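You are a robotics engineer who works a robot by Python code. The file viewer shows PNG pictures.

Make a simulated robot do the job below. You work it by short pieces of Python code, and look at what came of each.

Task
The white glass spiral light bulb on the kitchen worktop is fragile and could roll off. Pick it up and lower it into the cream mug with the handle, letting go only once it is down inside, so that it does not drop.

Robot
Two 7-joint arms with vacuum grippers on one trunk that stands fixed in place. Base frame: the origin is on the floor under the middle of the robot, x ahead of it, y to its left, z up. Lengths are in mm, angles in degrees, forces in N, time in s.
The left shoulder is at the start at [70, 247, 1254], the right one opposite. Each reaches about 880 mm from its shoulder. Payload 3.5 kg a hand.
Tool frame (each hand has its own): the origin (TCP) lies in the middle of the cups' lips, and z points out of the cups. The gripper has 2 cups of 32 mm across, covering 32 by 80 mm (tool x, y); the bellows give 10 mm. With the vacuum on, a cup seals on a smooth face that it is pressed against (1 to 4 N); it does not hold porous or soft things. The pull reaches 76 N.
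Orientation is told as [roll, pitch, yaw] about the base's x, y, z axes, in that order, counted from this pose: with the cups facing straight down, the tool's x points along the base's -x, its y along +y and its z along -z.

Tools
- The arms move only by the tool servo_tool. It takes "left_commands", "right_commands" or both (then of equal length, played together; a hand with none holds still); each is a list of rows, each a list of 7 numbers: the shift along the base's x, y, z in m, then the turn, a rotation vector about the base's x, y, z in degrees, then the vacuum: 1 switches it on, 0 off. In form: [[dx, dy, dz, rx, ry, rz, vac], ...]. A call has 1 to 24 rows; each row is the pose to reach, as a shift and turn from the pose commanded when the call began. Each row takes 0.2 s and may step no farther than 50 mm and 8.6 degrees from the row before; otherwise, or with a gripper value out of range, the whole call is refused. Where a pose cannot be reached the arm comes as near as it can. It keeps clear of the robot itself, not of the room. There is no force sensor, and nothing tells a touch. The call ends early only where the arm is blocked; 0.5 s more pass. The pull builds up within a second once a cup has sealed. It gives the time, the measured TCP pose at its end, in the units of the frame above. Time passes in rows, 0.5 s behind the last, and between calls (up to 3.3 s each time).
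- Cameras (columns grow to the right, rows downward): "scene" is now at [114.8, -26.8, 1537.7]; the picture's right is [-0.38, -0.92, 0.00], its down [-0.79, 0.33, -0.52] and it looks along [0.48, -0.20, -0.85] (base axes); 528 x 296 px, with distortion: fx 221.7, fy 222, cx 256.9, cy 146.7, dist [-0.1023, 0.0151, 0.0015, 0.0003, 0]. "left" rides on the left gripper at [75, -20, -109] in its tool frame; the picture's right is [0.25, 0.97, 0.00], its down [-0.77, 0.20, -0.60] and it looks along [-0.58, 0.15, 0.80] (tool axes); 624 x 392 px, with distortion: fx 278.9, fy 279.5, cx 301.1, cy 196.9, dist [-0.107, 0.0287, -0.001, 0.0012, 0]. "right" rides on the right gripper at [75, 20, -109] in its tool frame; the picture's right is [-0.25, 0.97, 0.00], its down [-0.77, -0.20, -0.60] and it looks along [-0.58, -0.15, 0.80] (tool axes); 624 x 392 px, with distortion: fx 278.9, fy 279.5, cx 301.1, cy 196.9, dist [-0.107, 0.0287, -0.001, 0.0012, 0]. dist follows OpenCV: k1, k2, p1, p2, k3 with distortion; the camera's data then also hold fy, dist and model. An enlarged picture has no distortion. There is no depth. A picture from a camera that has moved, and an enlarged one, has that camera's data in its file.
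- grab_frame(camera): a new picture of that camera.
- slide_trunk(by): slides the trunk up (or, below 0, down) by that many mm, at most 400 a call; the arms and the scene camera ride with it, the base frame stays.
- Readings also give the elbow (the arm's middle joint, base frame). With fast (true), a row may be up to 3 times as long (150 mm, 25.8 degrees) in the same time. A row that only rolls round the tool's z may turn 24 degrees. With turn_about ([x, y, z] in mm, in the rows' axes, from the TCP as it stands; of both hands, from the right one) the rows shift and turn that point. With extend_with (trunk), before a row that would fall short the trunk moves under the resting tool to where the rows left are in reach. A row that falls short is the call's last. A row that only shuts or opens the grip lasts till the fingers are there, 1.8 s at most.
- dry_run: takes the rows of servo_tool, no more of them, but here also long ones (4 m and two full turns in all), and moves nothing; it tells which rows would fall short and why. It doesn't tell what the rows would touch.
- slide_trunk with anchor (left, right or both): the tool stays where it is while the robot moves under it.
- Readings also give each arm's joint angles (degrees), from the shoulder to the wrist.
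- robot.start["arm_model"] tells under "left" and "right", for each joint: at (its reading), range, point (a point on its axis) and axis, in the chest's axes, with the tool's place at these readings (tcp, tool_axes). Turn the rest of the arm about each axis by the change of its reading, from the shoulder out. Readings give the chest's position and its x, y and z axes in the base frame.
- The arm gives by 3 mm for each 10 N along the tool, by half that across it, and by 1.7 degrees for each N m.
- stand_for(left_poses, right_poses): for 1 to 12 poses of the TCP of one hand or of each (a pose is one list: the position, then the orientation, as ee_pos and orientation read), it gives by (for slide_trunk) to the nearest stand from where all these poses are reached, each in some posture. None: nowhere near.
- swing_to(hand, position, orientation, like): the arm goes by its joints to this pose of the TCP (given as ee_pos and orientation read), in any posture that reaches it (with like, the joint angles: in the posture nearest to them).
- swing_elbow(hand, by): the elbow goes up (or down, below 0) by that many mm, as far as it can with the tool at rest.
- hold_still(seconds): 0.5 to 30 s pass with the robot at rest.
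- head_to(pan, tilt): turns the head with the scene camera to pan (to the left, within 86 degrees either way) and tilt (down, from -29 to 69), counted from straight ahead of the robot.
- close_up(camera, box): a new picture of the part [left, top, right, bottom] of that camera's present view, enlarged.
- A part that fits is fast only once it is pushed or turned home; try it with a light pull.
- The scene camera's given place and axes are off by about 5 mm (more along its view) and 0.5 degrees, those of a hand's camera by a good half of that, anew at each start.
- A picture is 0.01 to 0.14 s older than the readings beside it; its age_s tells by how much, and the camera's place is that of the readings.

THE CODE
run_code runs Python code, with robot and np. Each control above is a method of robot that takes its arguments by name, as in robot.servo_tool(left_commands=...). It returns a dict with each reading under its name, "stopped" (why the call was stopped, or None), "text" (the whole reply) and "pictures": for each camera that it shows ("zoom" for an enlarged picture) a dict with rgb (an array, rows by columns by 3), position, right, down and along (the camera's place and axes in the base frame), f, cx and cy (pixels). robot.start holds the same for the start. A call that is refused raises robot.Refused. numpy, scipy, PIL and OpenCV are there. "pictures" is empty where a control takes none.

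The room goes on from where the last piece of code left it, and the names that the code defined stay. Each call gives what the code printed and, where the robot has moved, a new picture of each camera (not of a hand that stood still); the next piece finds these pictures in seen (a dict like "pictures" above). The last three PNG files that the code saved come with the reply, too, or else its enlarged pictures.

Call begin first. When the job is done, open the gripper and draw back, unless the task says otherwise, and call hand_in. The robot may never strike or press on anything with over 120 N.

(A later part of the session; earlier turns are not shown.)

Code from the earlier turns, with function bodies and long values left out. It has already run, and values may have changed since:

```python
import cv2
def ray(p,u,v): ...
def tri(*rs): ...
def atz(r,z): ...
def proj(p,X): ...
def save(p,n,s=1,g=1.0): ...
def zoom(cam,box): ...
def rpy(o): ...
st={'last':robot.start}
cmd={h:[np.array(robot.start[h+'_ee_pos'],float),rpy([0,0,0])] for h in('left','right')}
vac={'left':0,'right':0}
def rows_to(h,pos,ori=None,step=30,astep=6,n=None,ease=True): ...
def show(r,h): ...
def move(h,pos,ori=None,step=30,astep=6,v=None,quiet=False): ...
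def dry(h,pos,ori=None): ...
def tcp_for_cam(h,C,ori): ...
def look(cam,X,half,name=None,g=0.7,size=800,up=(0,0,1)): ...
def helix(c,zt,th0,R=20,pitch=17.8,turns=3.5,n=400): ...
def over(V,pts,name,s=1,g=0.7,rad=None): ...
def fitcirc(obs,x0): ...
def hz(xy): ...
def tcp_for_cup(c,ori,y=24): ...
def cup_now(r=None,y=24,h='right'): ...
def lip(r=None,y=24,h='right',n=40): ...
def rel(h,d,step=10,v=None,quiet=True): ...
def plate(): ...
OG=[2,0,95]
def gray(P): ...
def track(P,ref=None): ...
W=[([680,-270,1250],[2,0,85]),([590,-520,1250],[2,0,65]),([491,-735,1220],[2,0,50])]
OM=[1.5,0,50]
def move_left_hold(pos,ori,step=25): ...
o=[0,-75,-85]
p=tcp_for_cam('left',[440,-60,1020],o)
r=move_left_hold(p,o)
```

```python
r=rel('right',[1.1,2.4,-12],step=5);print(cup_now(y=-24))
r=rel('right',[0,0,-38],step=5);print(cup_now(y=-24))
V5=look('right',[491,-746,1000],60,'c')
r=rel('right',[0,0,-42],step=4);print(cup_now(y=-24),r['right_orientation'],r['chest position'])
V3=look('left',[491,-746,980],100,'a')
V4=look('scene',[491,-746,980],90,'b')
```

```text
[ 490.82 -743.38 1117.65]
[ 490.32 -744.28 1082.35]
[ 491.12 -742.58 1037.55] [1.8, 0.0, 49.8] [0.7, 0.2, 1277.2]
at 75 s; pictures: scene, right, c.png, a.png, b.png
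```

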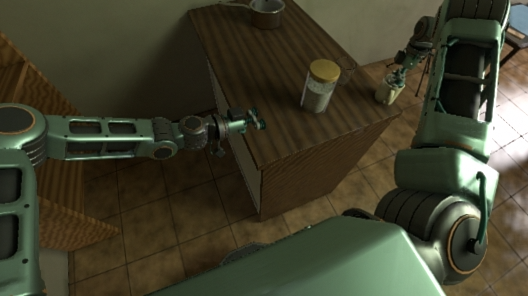

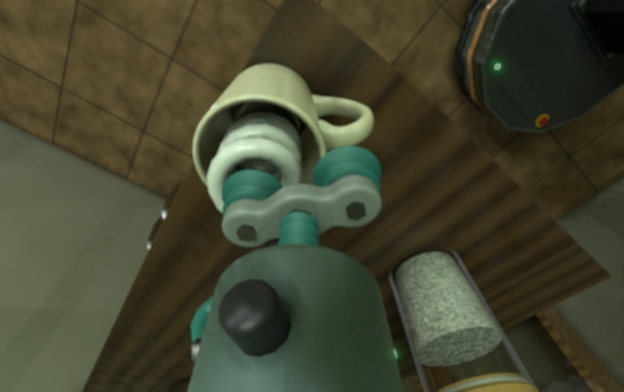

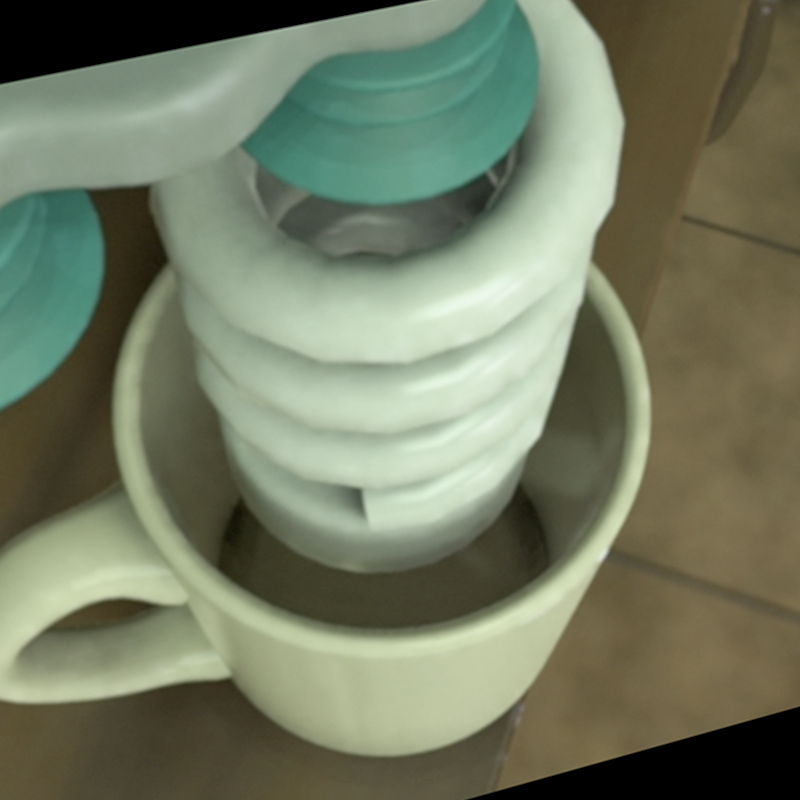

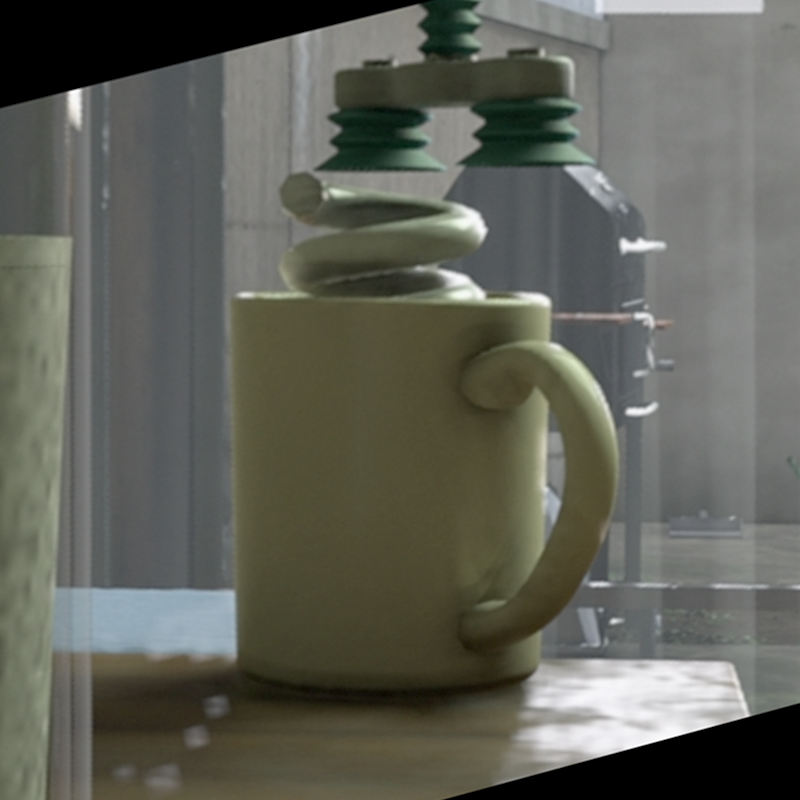

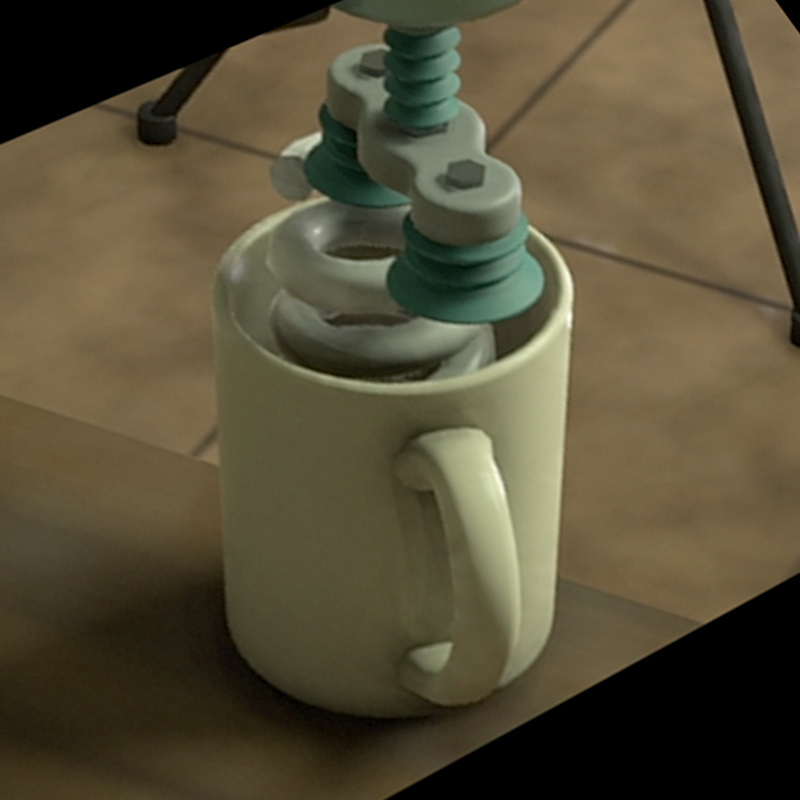

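```python
r=rel('right',[-1.3,-0.8,-3],step=2)
def sub(m):
    _,s,_,(x,y)=cv2.minMaxLoc(m)
    def q(a,b,c): 
        d=a-2*b+c;return 0 if d==0 else 0.5*(a-c)/d
    dx=q(*m[y,x-1:x+2]) if 0<x<m.shape[1]-1 else 0
    dy=q(*m[y-1:y+2,x]) if 0<y<m.shape[0]-1 else 0
    return x+dx,y+dy,s
def match(ref,P,box,sx=25,sy=(25,25)):
    l,t,rr,b=box;g0=gray(ref);g=gray(P)
    x0,y0=max(0,l-sx),max(0,t-sy[0])
    m=cv2.matchTemplate(g[y0:b+sy[1],x0:rr+sx],g0[t:b,l:rr],cv2.TM_CCOEFF_NORMED)
    x,y,s=sub(m);return np.array([x+x0-l,y+y0-t]),s
Lr=look('left',[491,-746,1000],66.67,'a');P1=plate()   # 6 px per mm
print(cup_now(y=-24))
```

```text
[ 490.32 -743.48 1034.15]
at 76 s; pictures: scene, a.png
```

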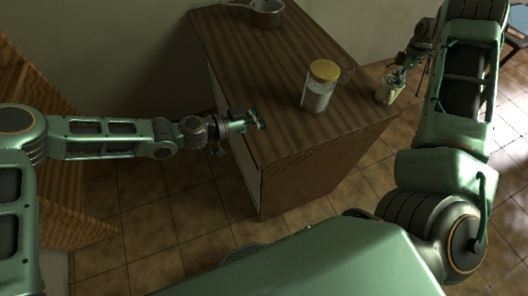

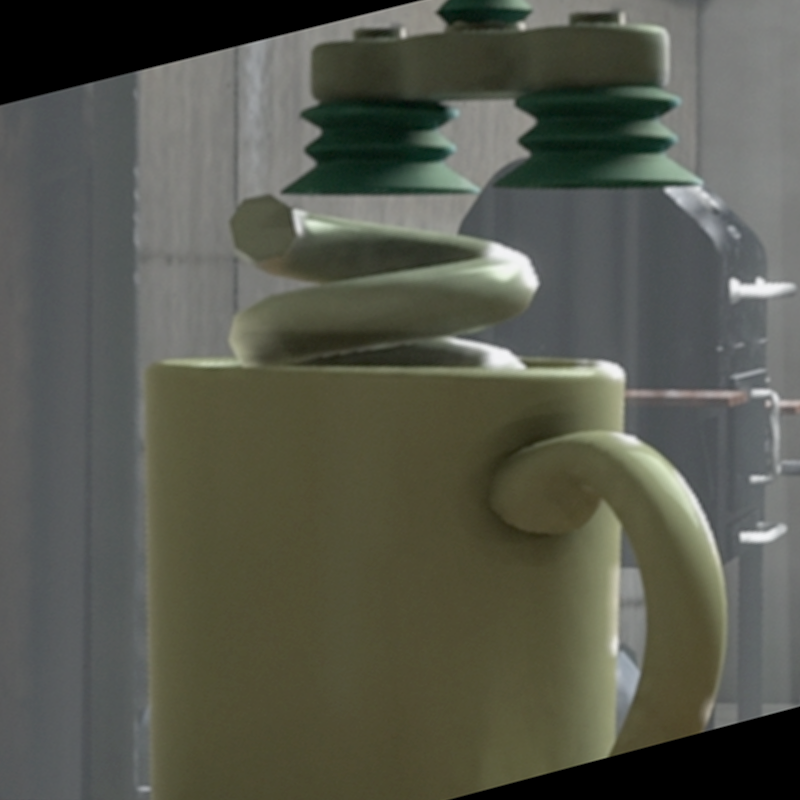

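```python
def gauge():
    V=look('left',[491,-746,1000],66.67)
    b,s1=match(Lr,V,(220,160,400,262),sy=(20,130));m,s2=match(Lr,V,(480,420,740,560))
    P=plate()
    p1,_=match(P1,P,(84,275,176,359));p2,_=match(P1,P,(438,209,530,293))
    return V,(b-m)/6,m/6,p1,p2,s1,s2
tot=0;hist=[]
for i in range(8):
    r=rel('right',[0,0,-1.5]);tot+=1.5
    V,b,m,p1,p2,s1,s2=gauge();hist.append((tot,b[1]))
    print(tot,'bulb',b,'mug',m,'plate',p1,p2,round(s1,2),round(s2,2),cup_now(y=-24),r['right_orientation'])
    if i>=2 and hist[-1][1]-hist[-2][1]<0.35: break
save(V,'a',1,0.7)
```

```text
1.5 bulb [0.06 1.18] mug [ 0.01 -0.01] plate [-0.03 -0.05] [-0.04 -0.04] 1.0 1.0 [ 489.32 -744.38 1033.15] [1.8, 0.0, 49.8]
3.0 bulb [-0.03  1.82] mug [ 0.01 -0.01] plate [ 0.03 -0.14] [-0.04 -0.09] 1.0 1.0 [ 489.52 -743.78 1033.45] [1.8, 0.0, 49.8]
4.5 bulb [-0.53  5.23] mug [ 0.14 -0.02] plate [ 0.05 -0.21] [-0.1  -0.16] 0.99 1.0 [ 490.72 -741.78 1030.05] [1.8, 0.0, 49.8]
6.0 bulb [-0.3   6.51] mug [ 0.07 -0.08] plate [ 0.04 -0.27] [-0.12 -0.2 ] 0.99 1.0 [ 488.92 -743.98 1028.25] [1.8, 0.0, 49.8]
7.5 bulb [-0.17  7.97] mug [ 0.13 -0.  ] plate [ 0.06 -0.32] [-0.14 -0.25] 0.99 1.0 [ 489.82 -744.98 1025.15] [1.8, 0.0, 49.8]
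9.0 bulb [0.06 8.46] mug [0.12 0.01] plate [ 0.11 -0.38] [-0.15 -0.29] 0.99 1.0 [ 488.42 -743.88 1024.85] [1.8, 0.0, 49.8]
10.5 bulb [-0.01  9.25] mug [-0.   -0.16] plate [ 0.08 -0.34] [-0.12 -0.25] 0.99 1.0 [ 490.22 -742.78 1025.19] [1.7, 0.0, 49.8]
12.0 bulb [0.72 9.23] mug [-0.02 -0.13] plate [-0.04 -0.04] [0.01 0.  ] 0.98 1.0 [ 489.4  -743.72 1025.37] [1.5, -0.2, 49.7]
at 80 s; pictures: scene, right, a.png
```

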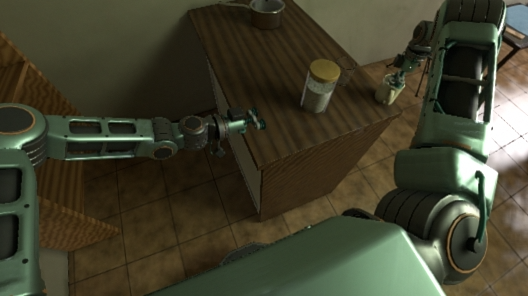

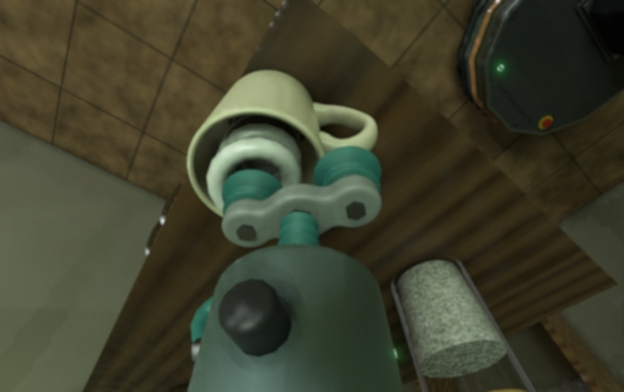

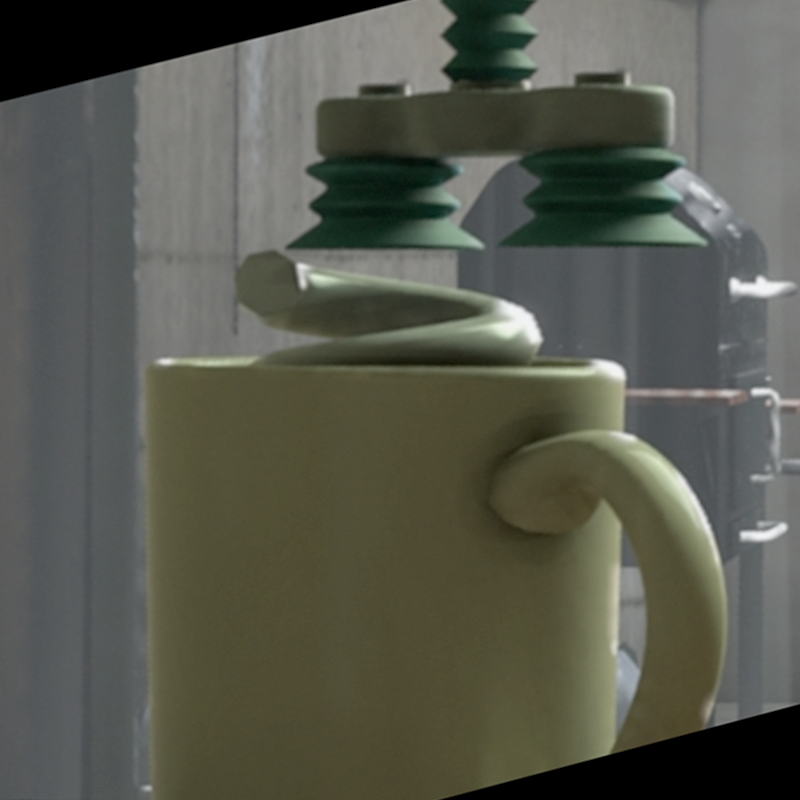

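```python
r=rel('right',[0,0,0],v=0)
robot.hold_still(seconds=2)
V,b,m,p1,p2,s1,s2=gauge();print('released',b,m,p1,p2)
r=rel('right',[0,0,12],step=1.5)
V=look('left',[491,-746,1000],66.67,'a')
print(match(Lr,V,(220,185,400,262),sy=(20,130)),cup_now(y=-24))
V4=look('scene',[491,-746,980],90,'b')
```

```text
released [-0.7   9.17] [-0.02 -0.12] [-2.41 10.68] [2.48 8.78]
(array([-0.87, 56.07], dtype=float32), 0.7954776883125305) [ 489.8  -744.42 1036.07]
at 86 s; pictures: scene, right, a.png, b.png
```

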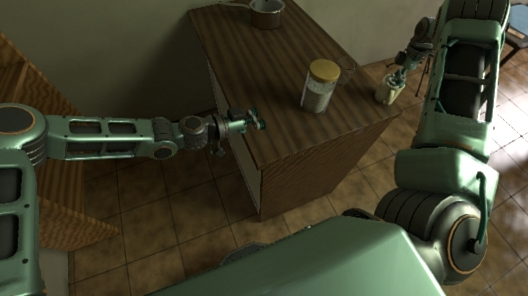

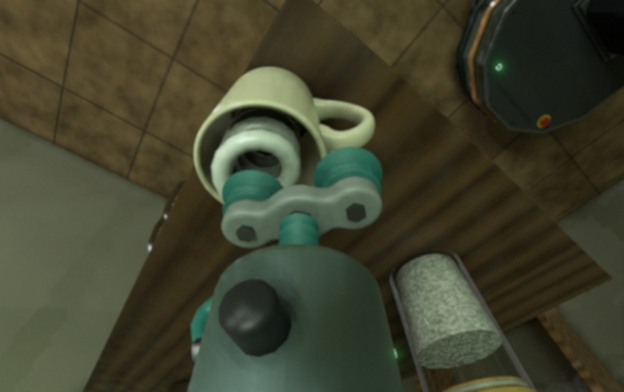

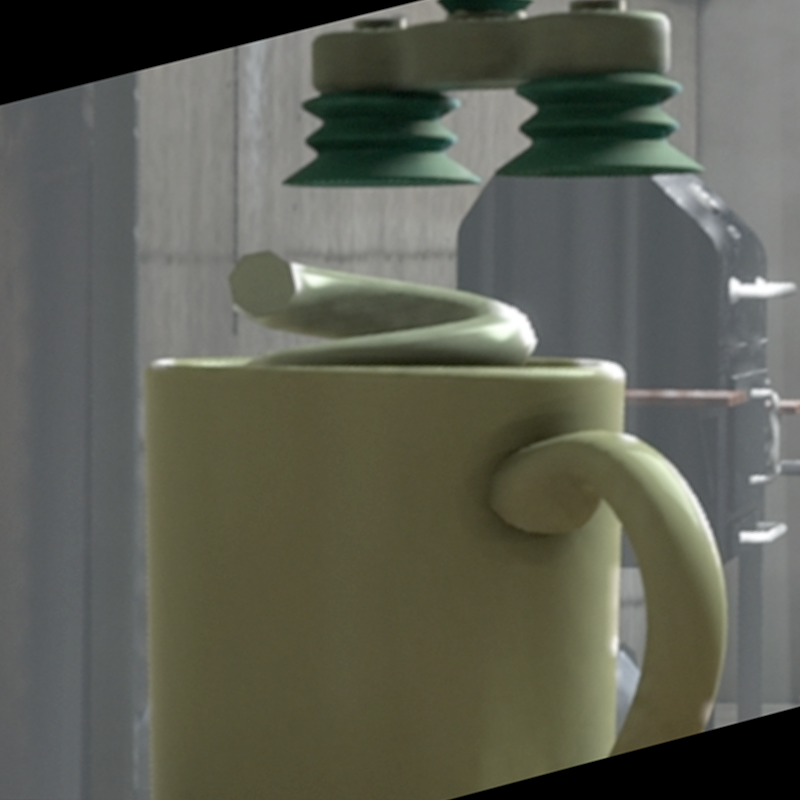

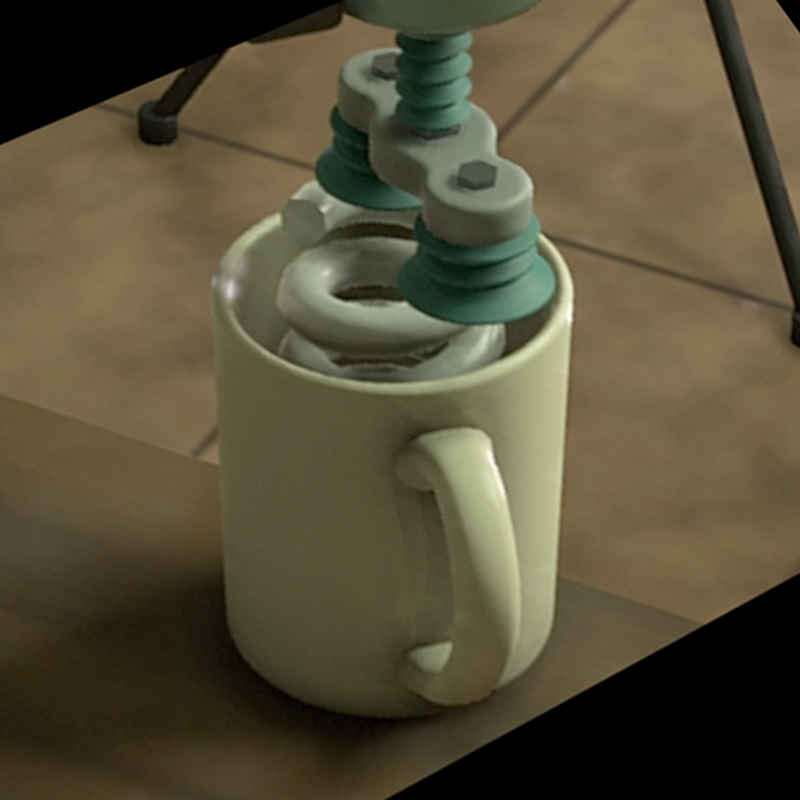

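```python
r=rel('right',[0,0,150],step=15)
F1=look('right',[491,-746,980],80,'a',up=(1,0,0))
r=move('right',[380,-640,1240],[0,0,30])
r=move_left_hold([480,60,1150],[0,-65,-60])
robot.hold_still(seconds=2)
F2=look('scene',[491,-746,980],90,'b')
save(zoom('scene',[170,0,430,170]),'c',2,0.7)
```

```text
t 89.7 right [379.1, -640.0, 1239.2] [-0.3, -0.1, 29.9] J [154.3, 18.0, -58.8, 91.7, -25.0, -57.2, -68.2] elb [228.1, -380.1, 1570.7] stopped None
every row is in reach
t 93.0 left [480.8, 59.9, 1147.6] [0.0, -65.2, -60.2] J [122.9, 44.2, 40.0, 133.7, -7.8, 17.1, -81.5] elb [310.0, 480.2, 1406.2] stopped None
at 95 s; pictures: scene, right, left, a.png, b.png, c.png
```

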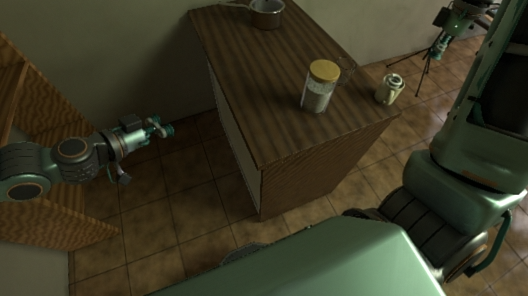

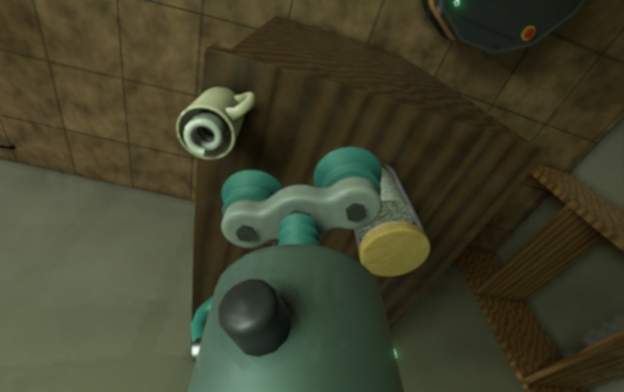

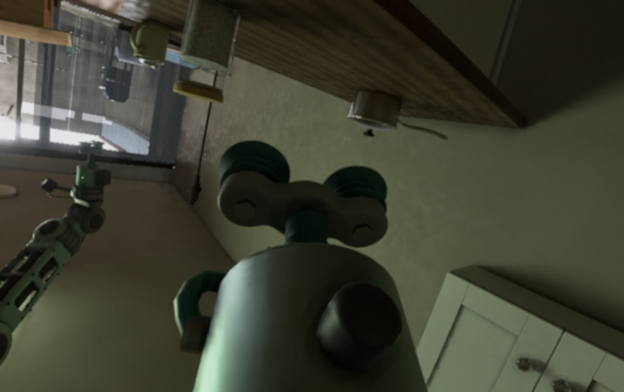

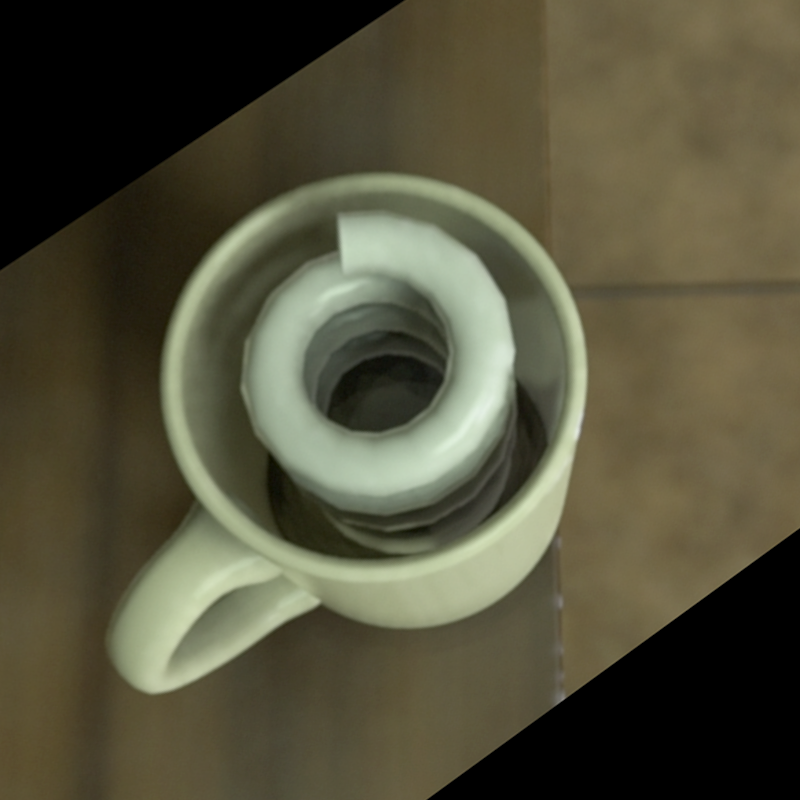

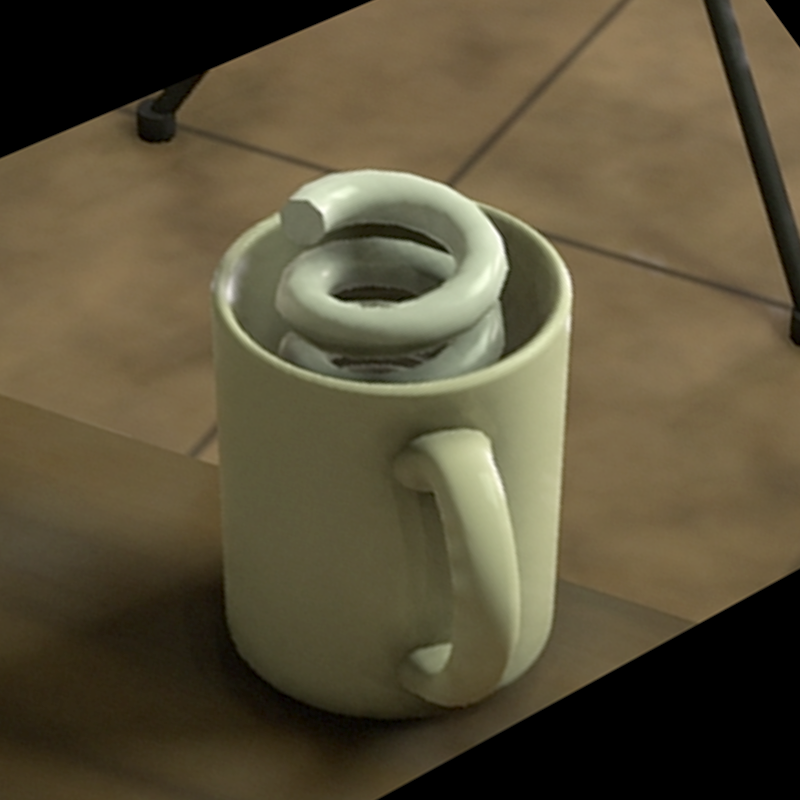

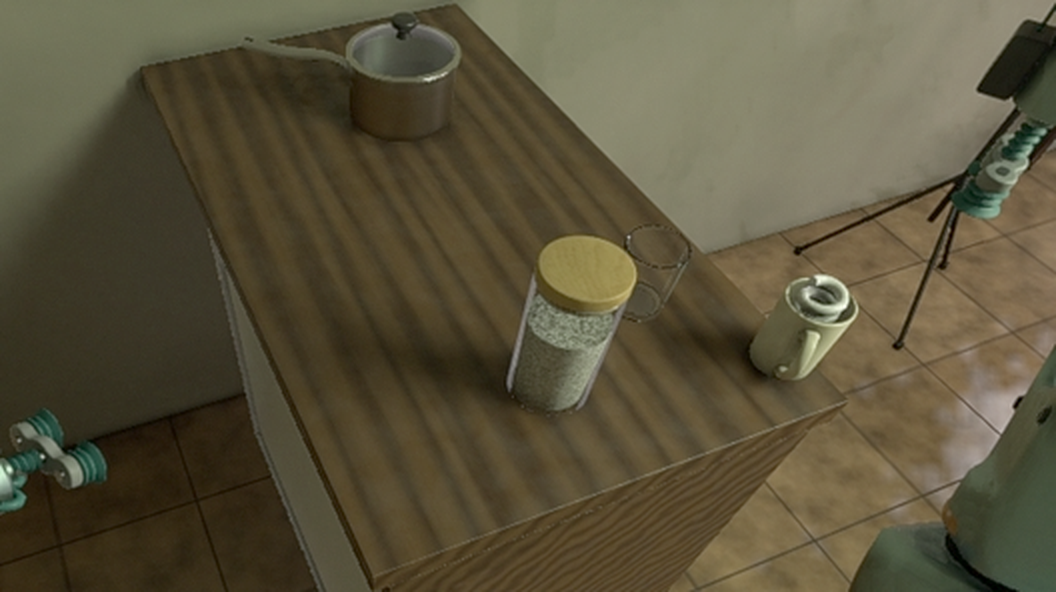

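Request:
hand_in()

```text
Handed in.
```

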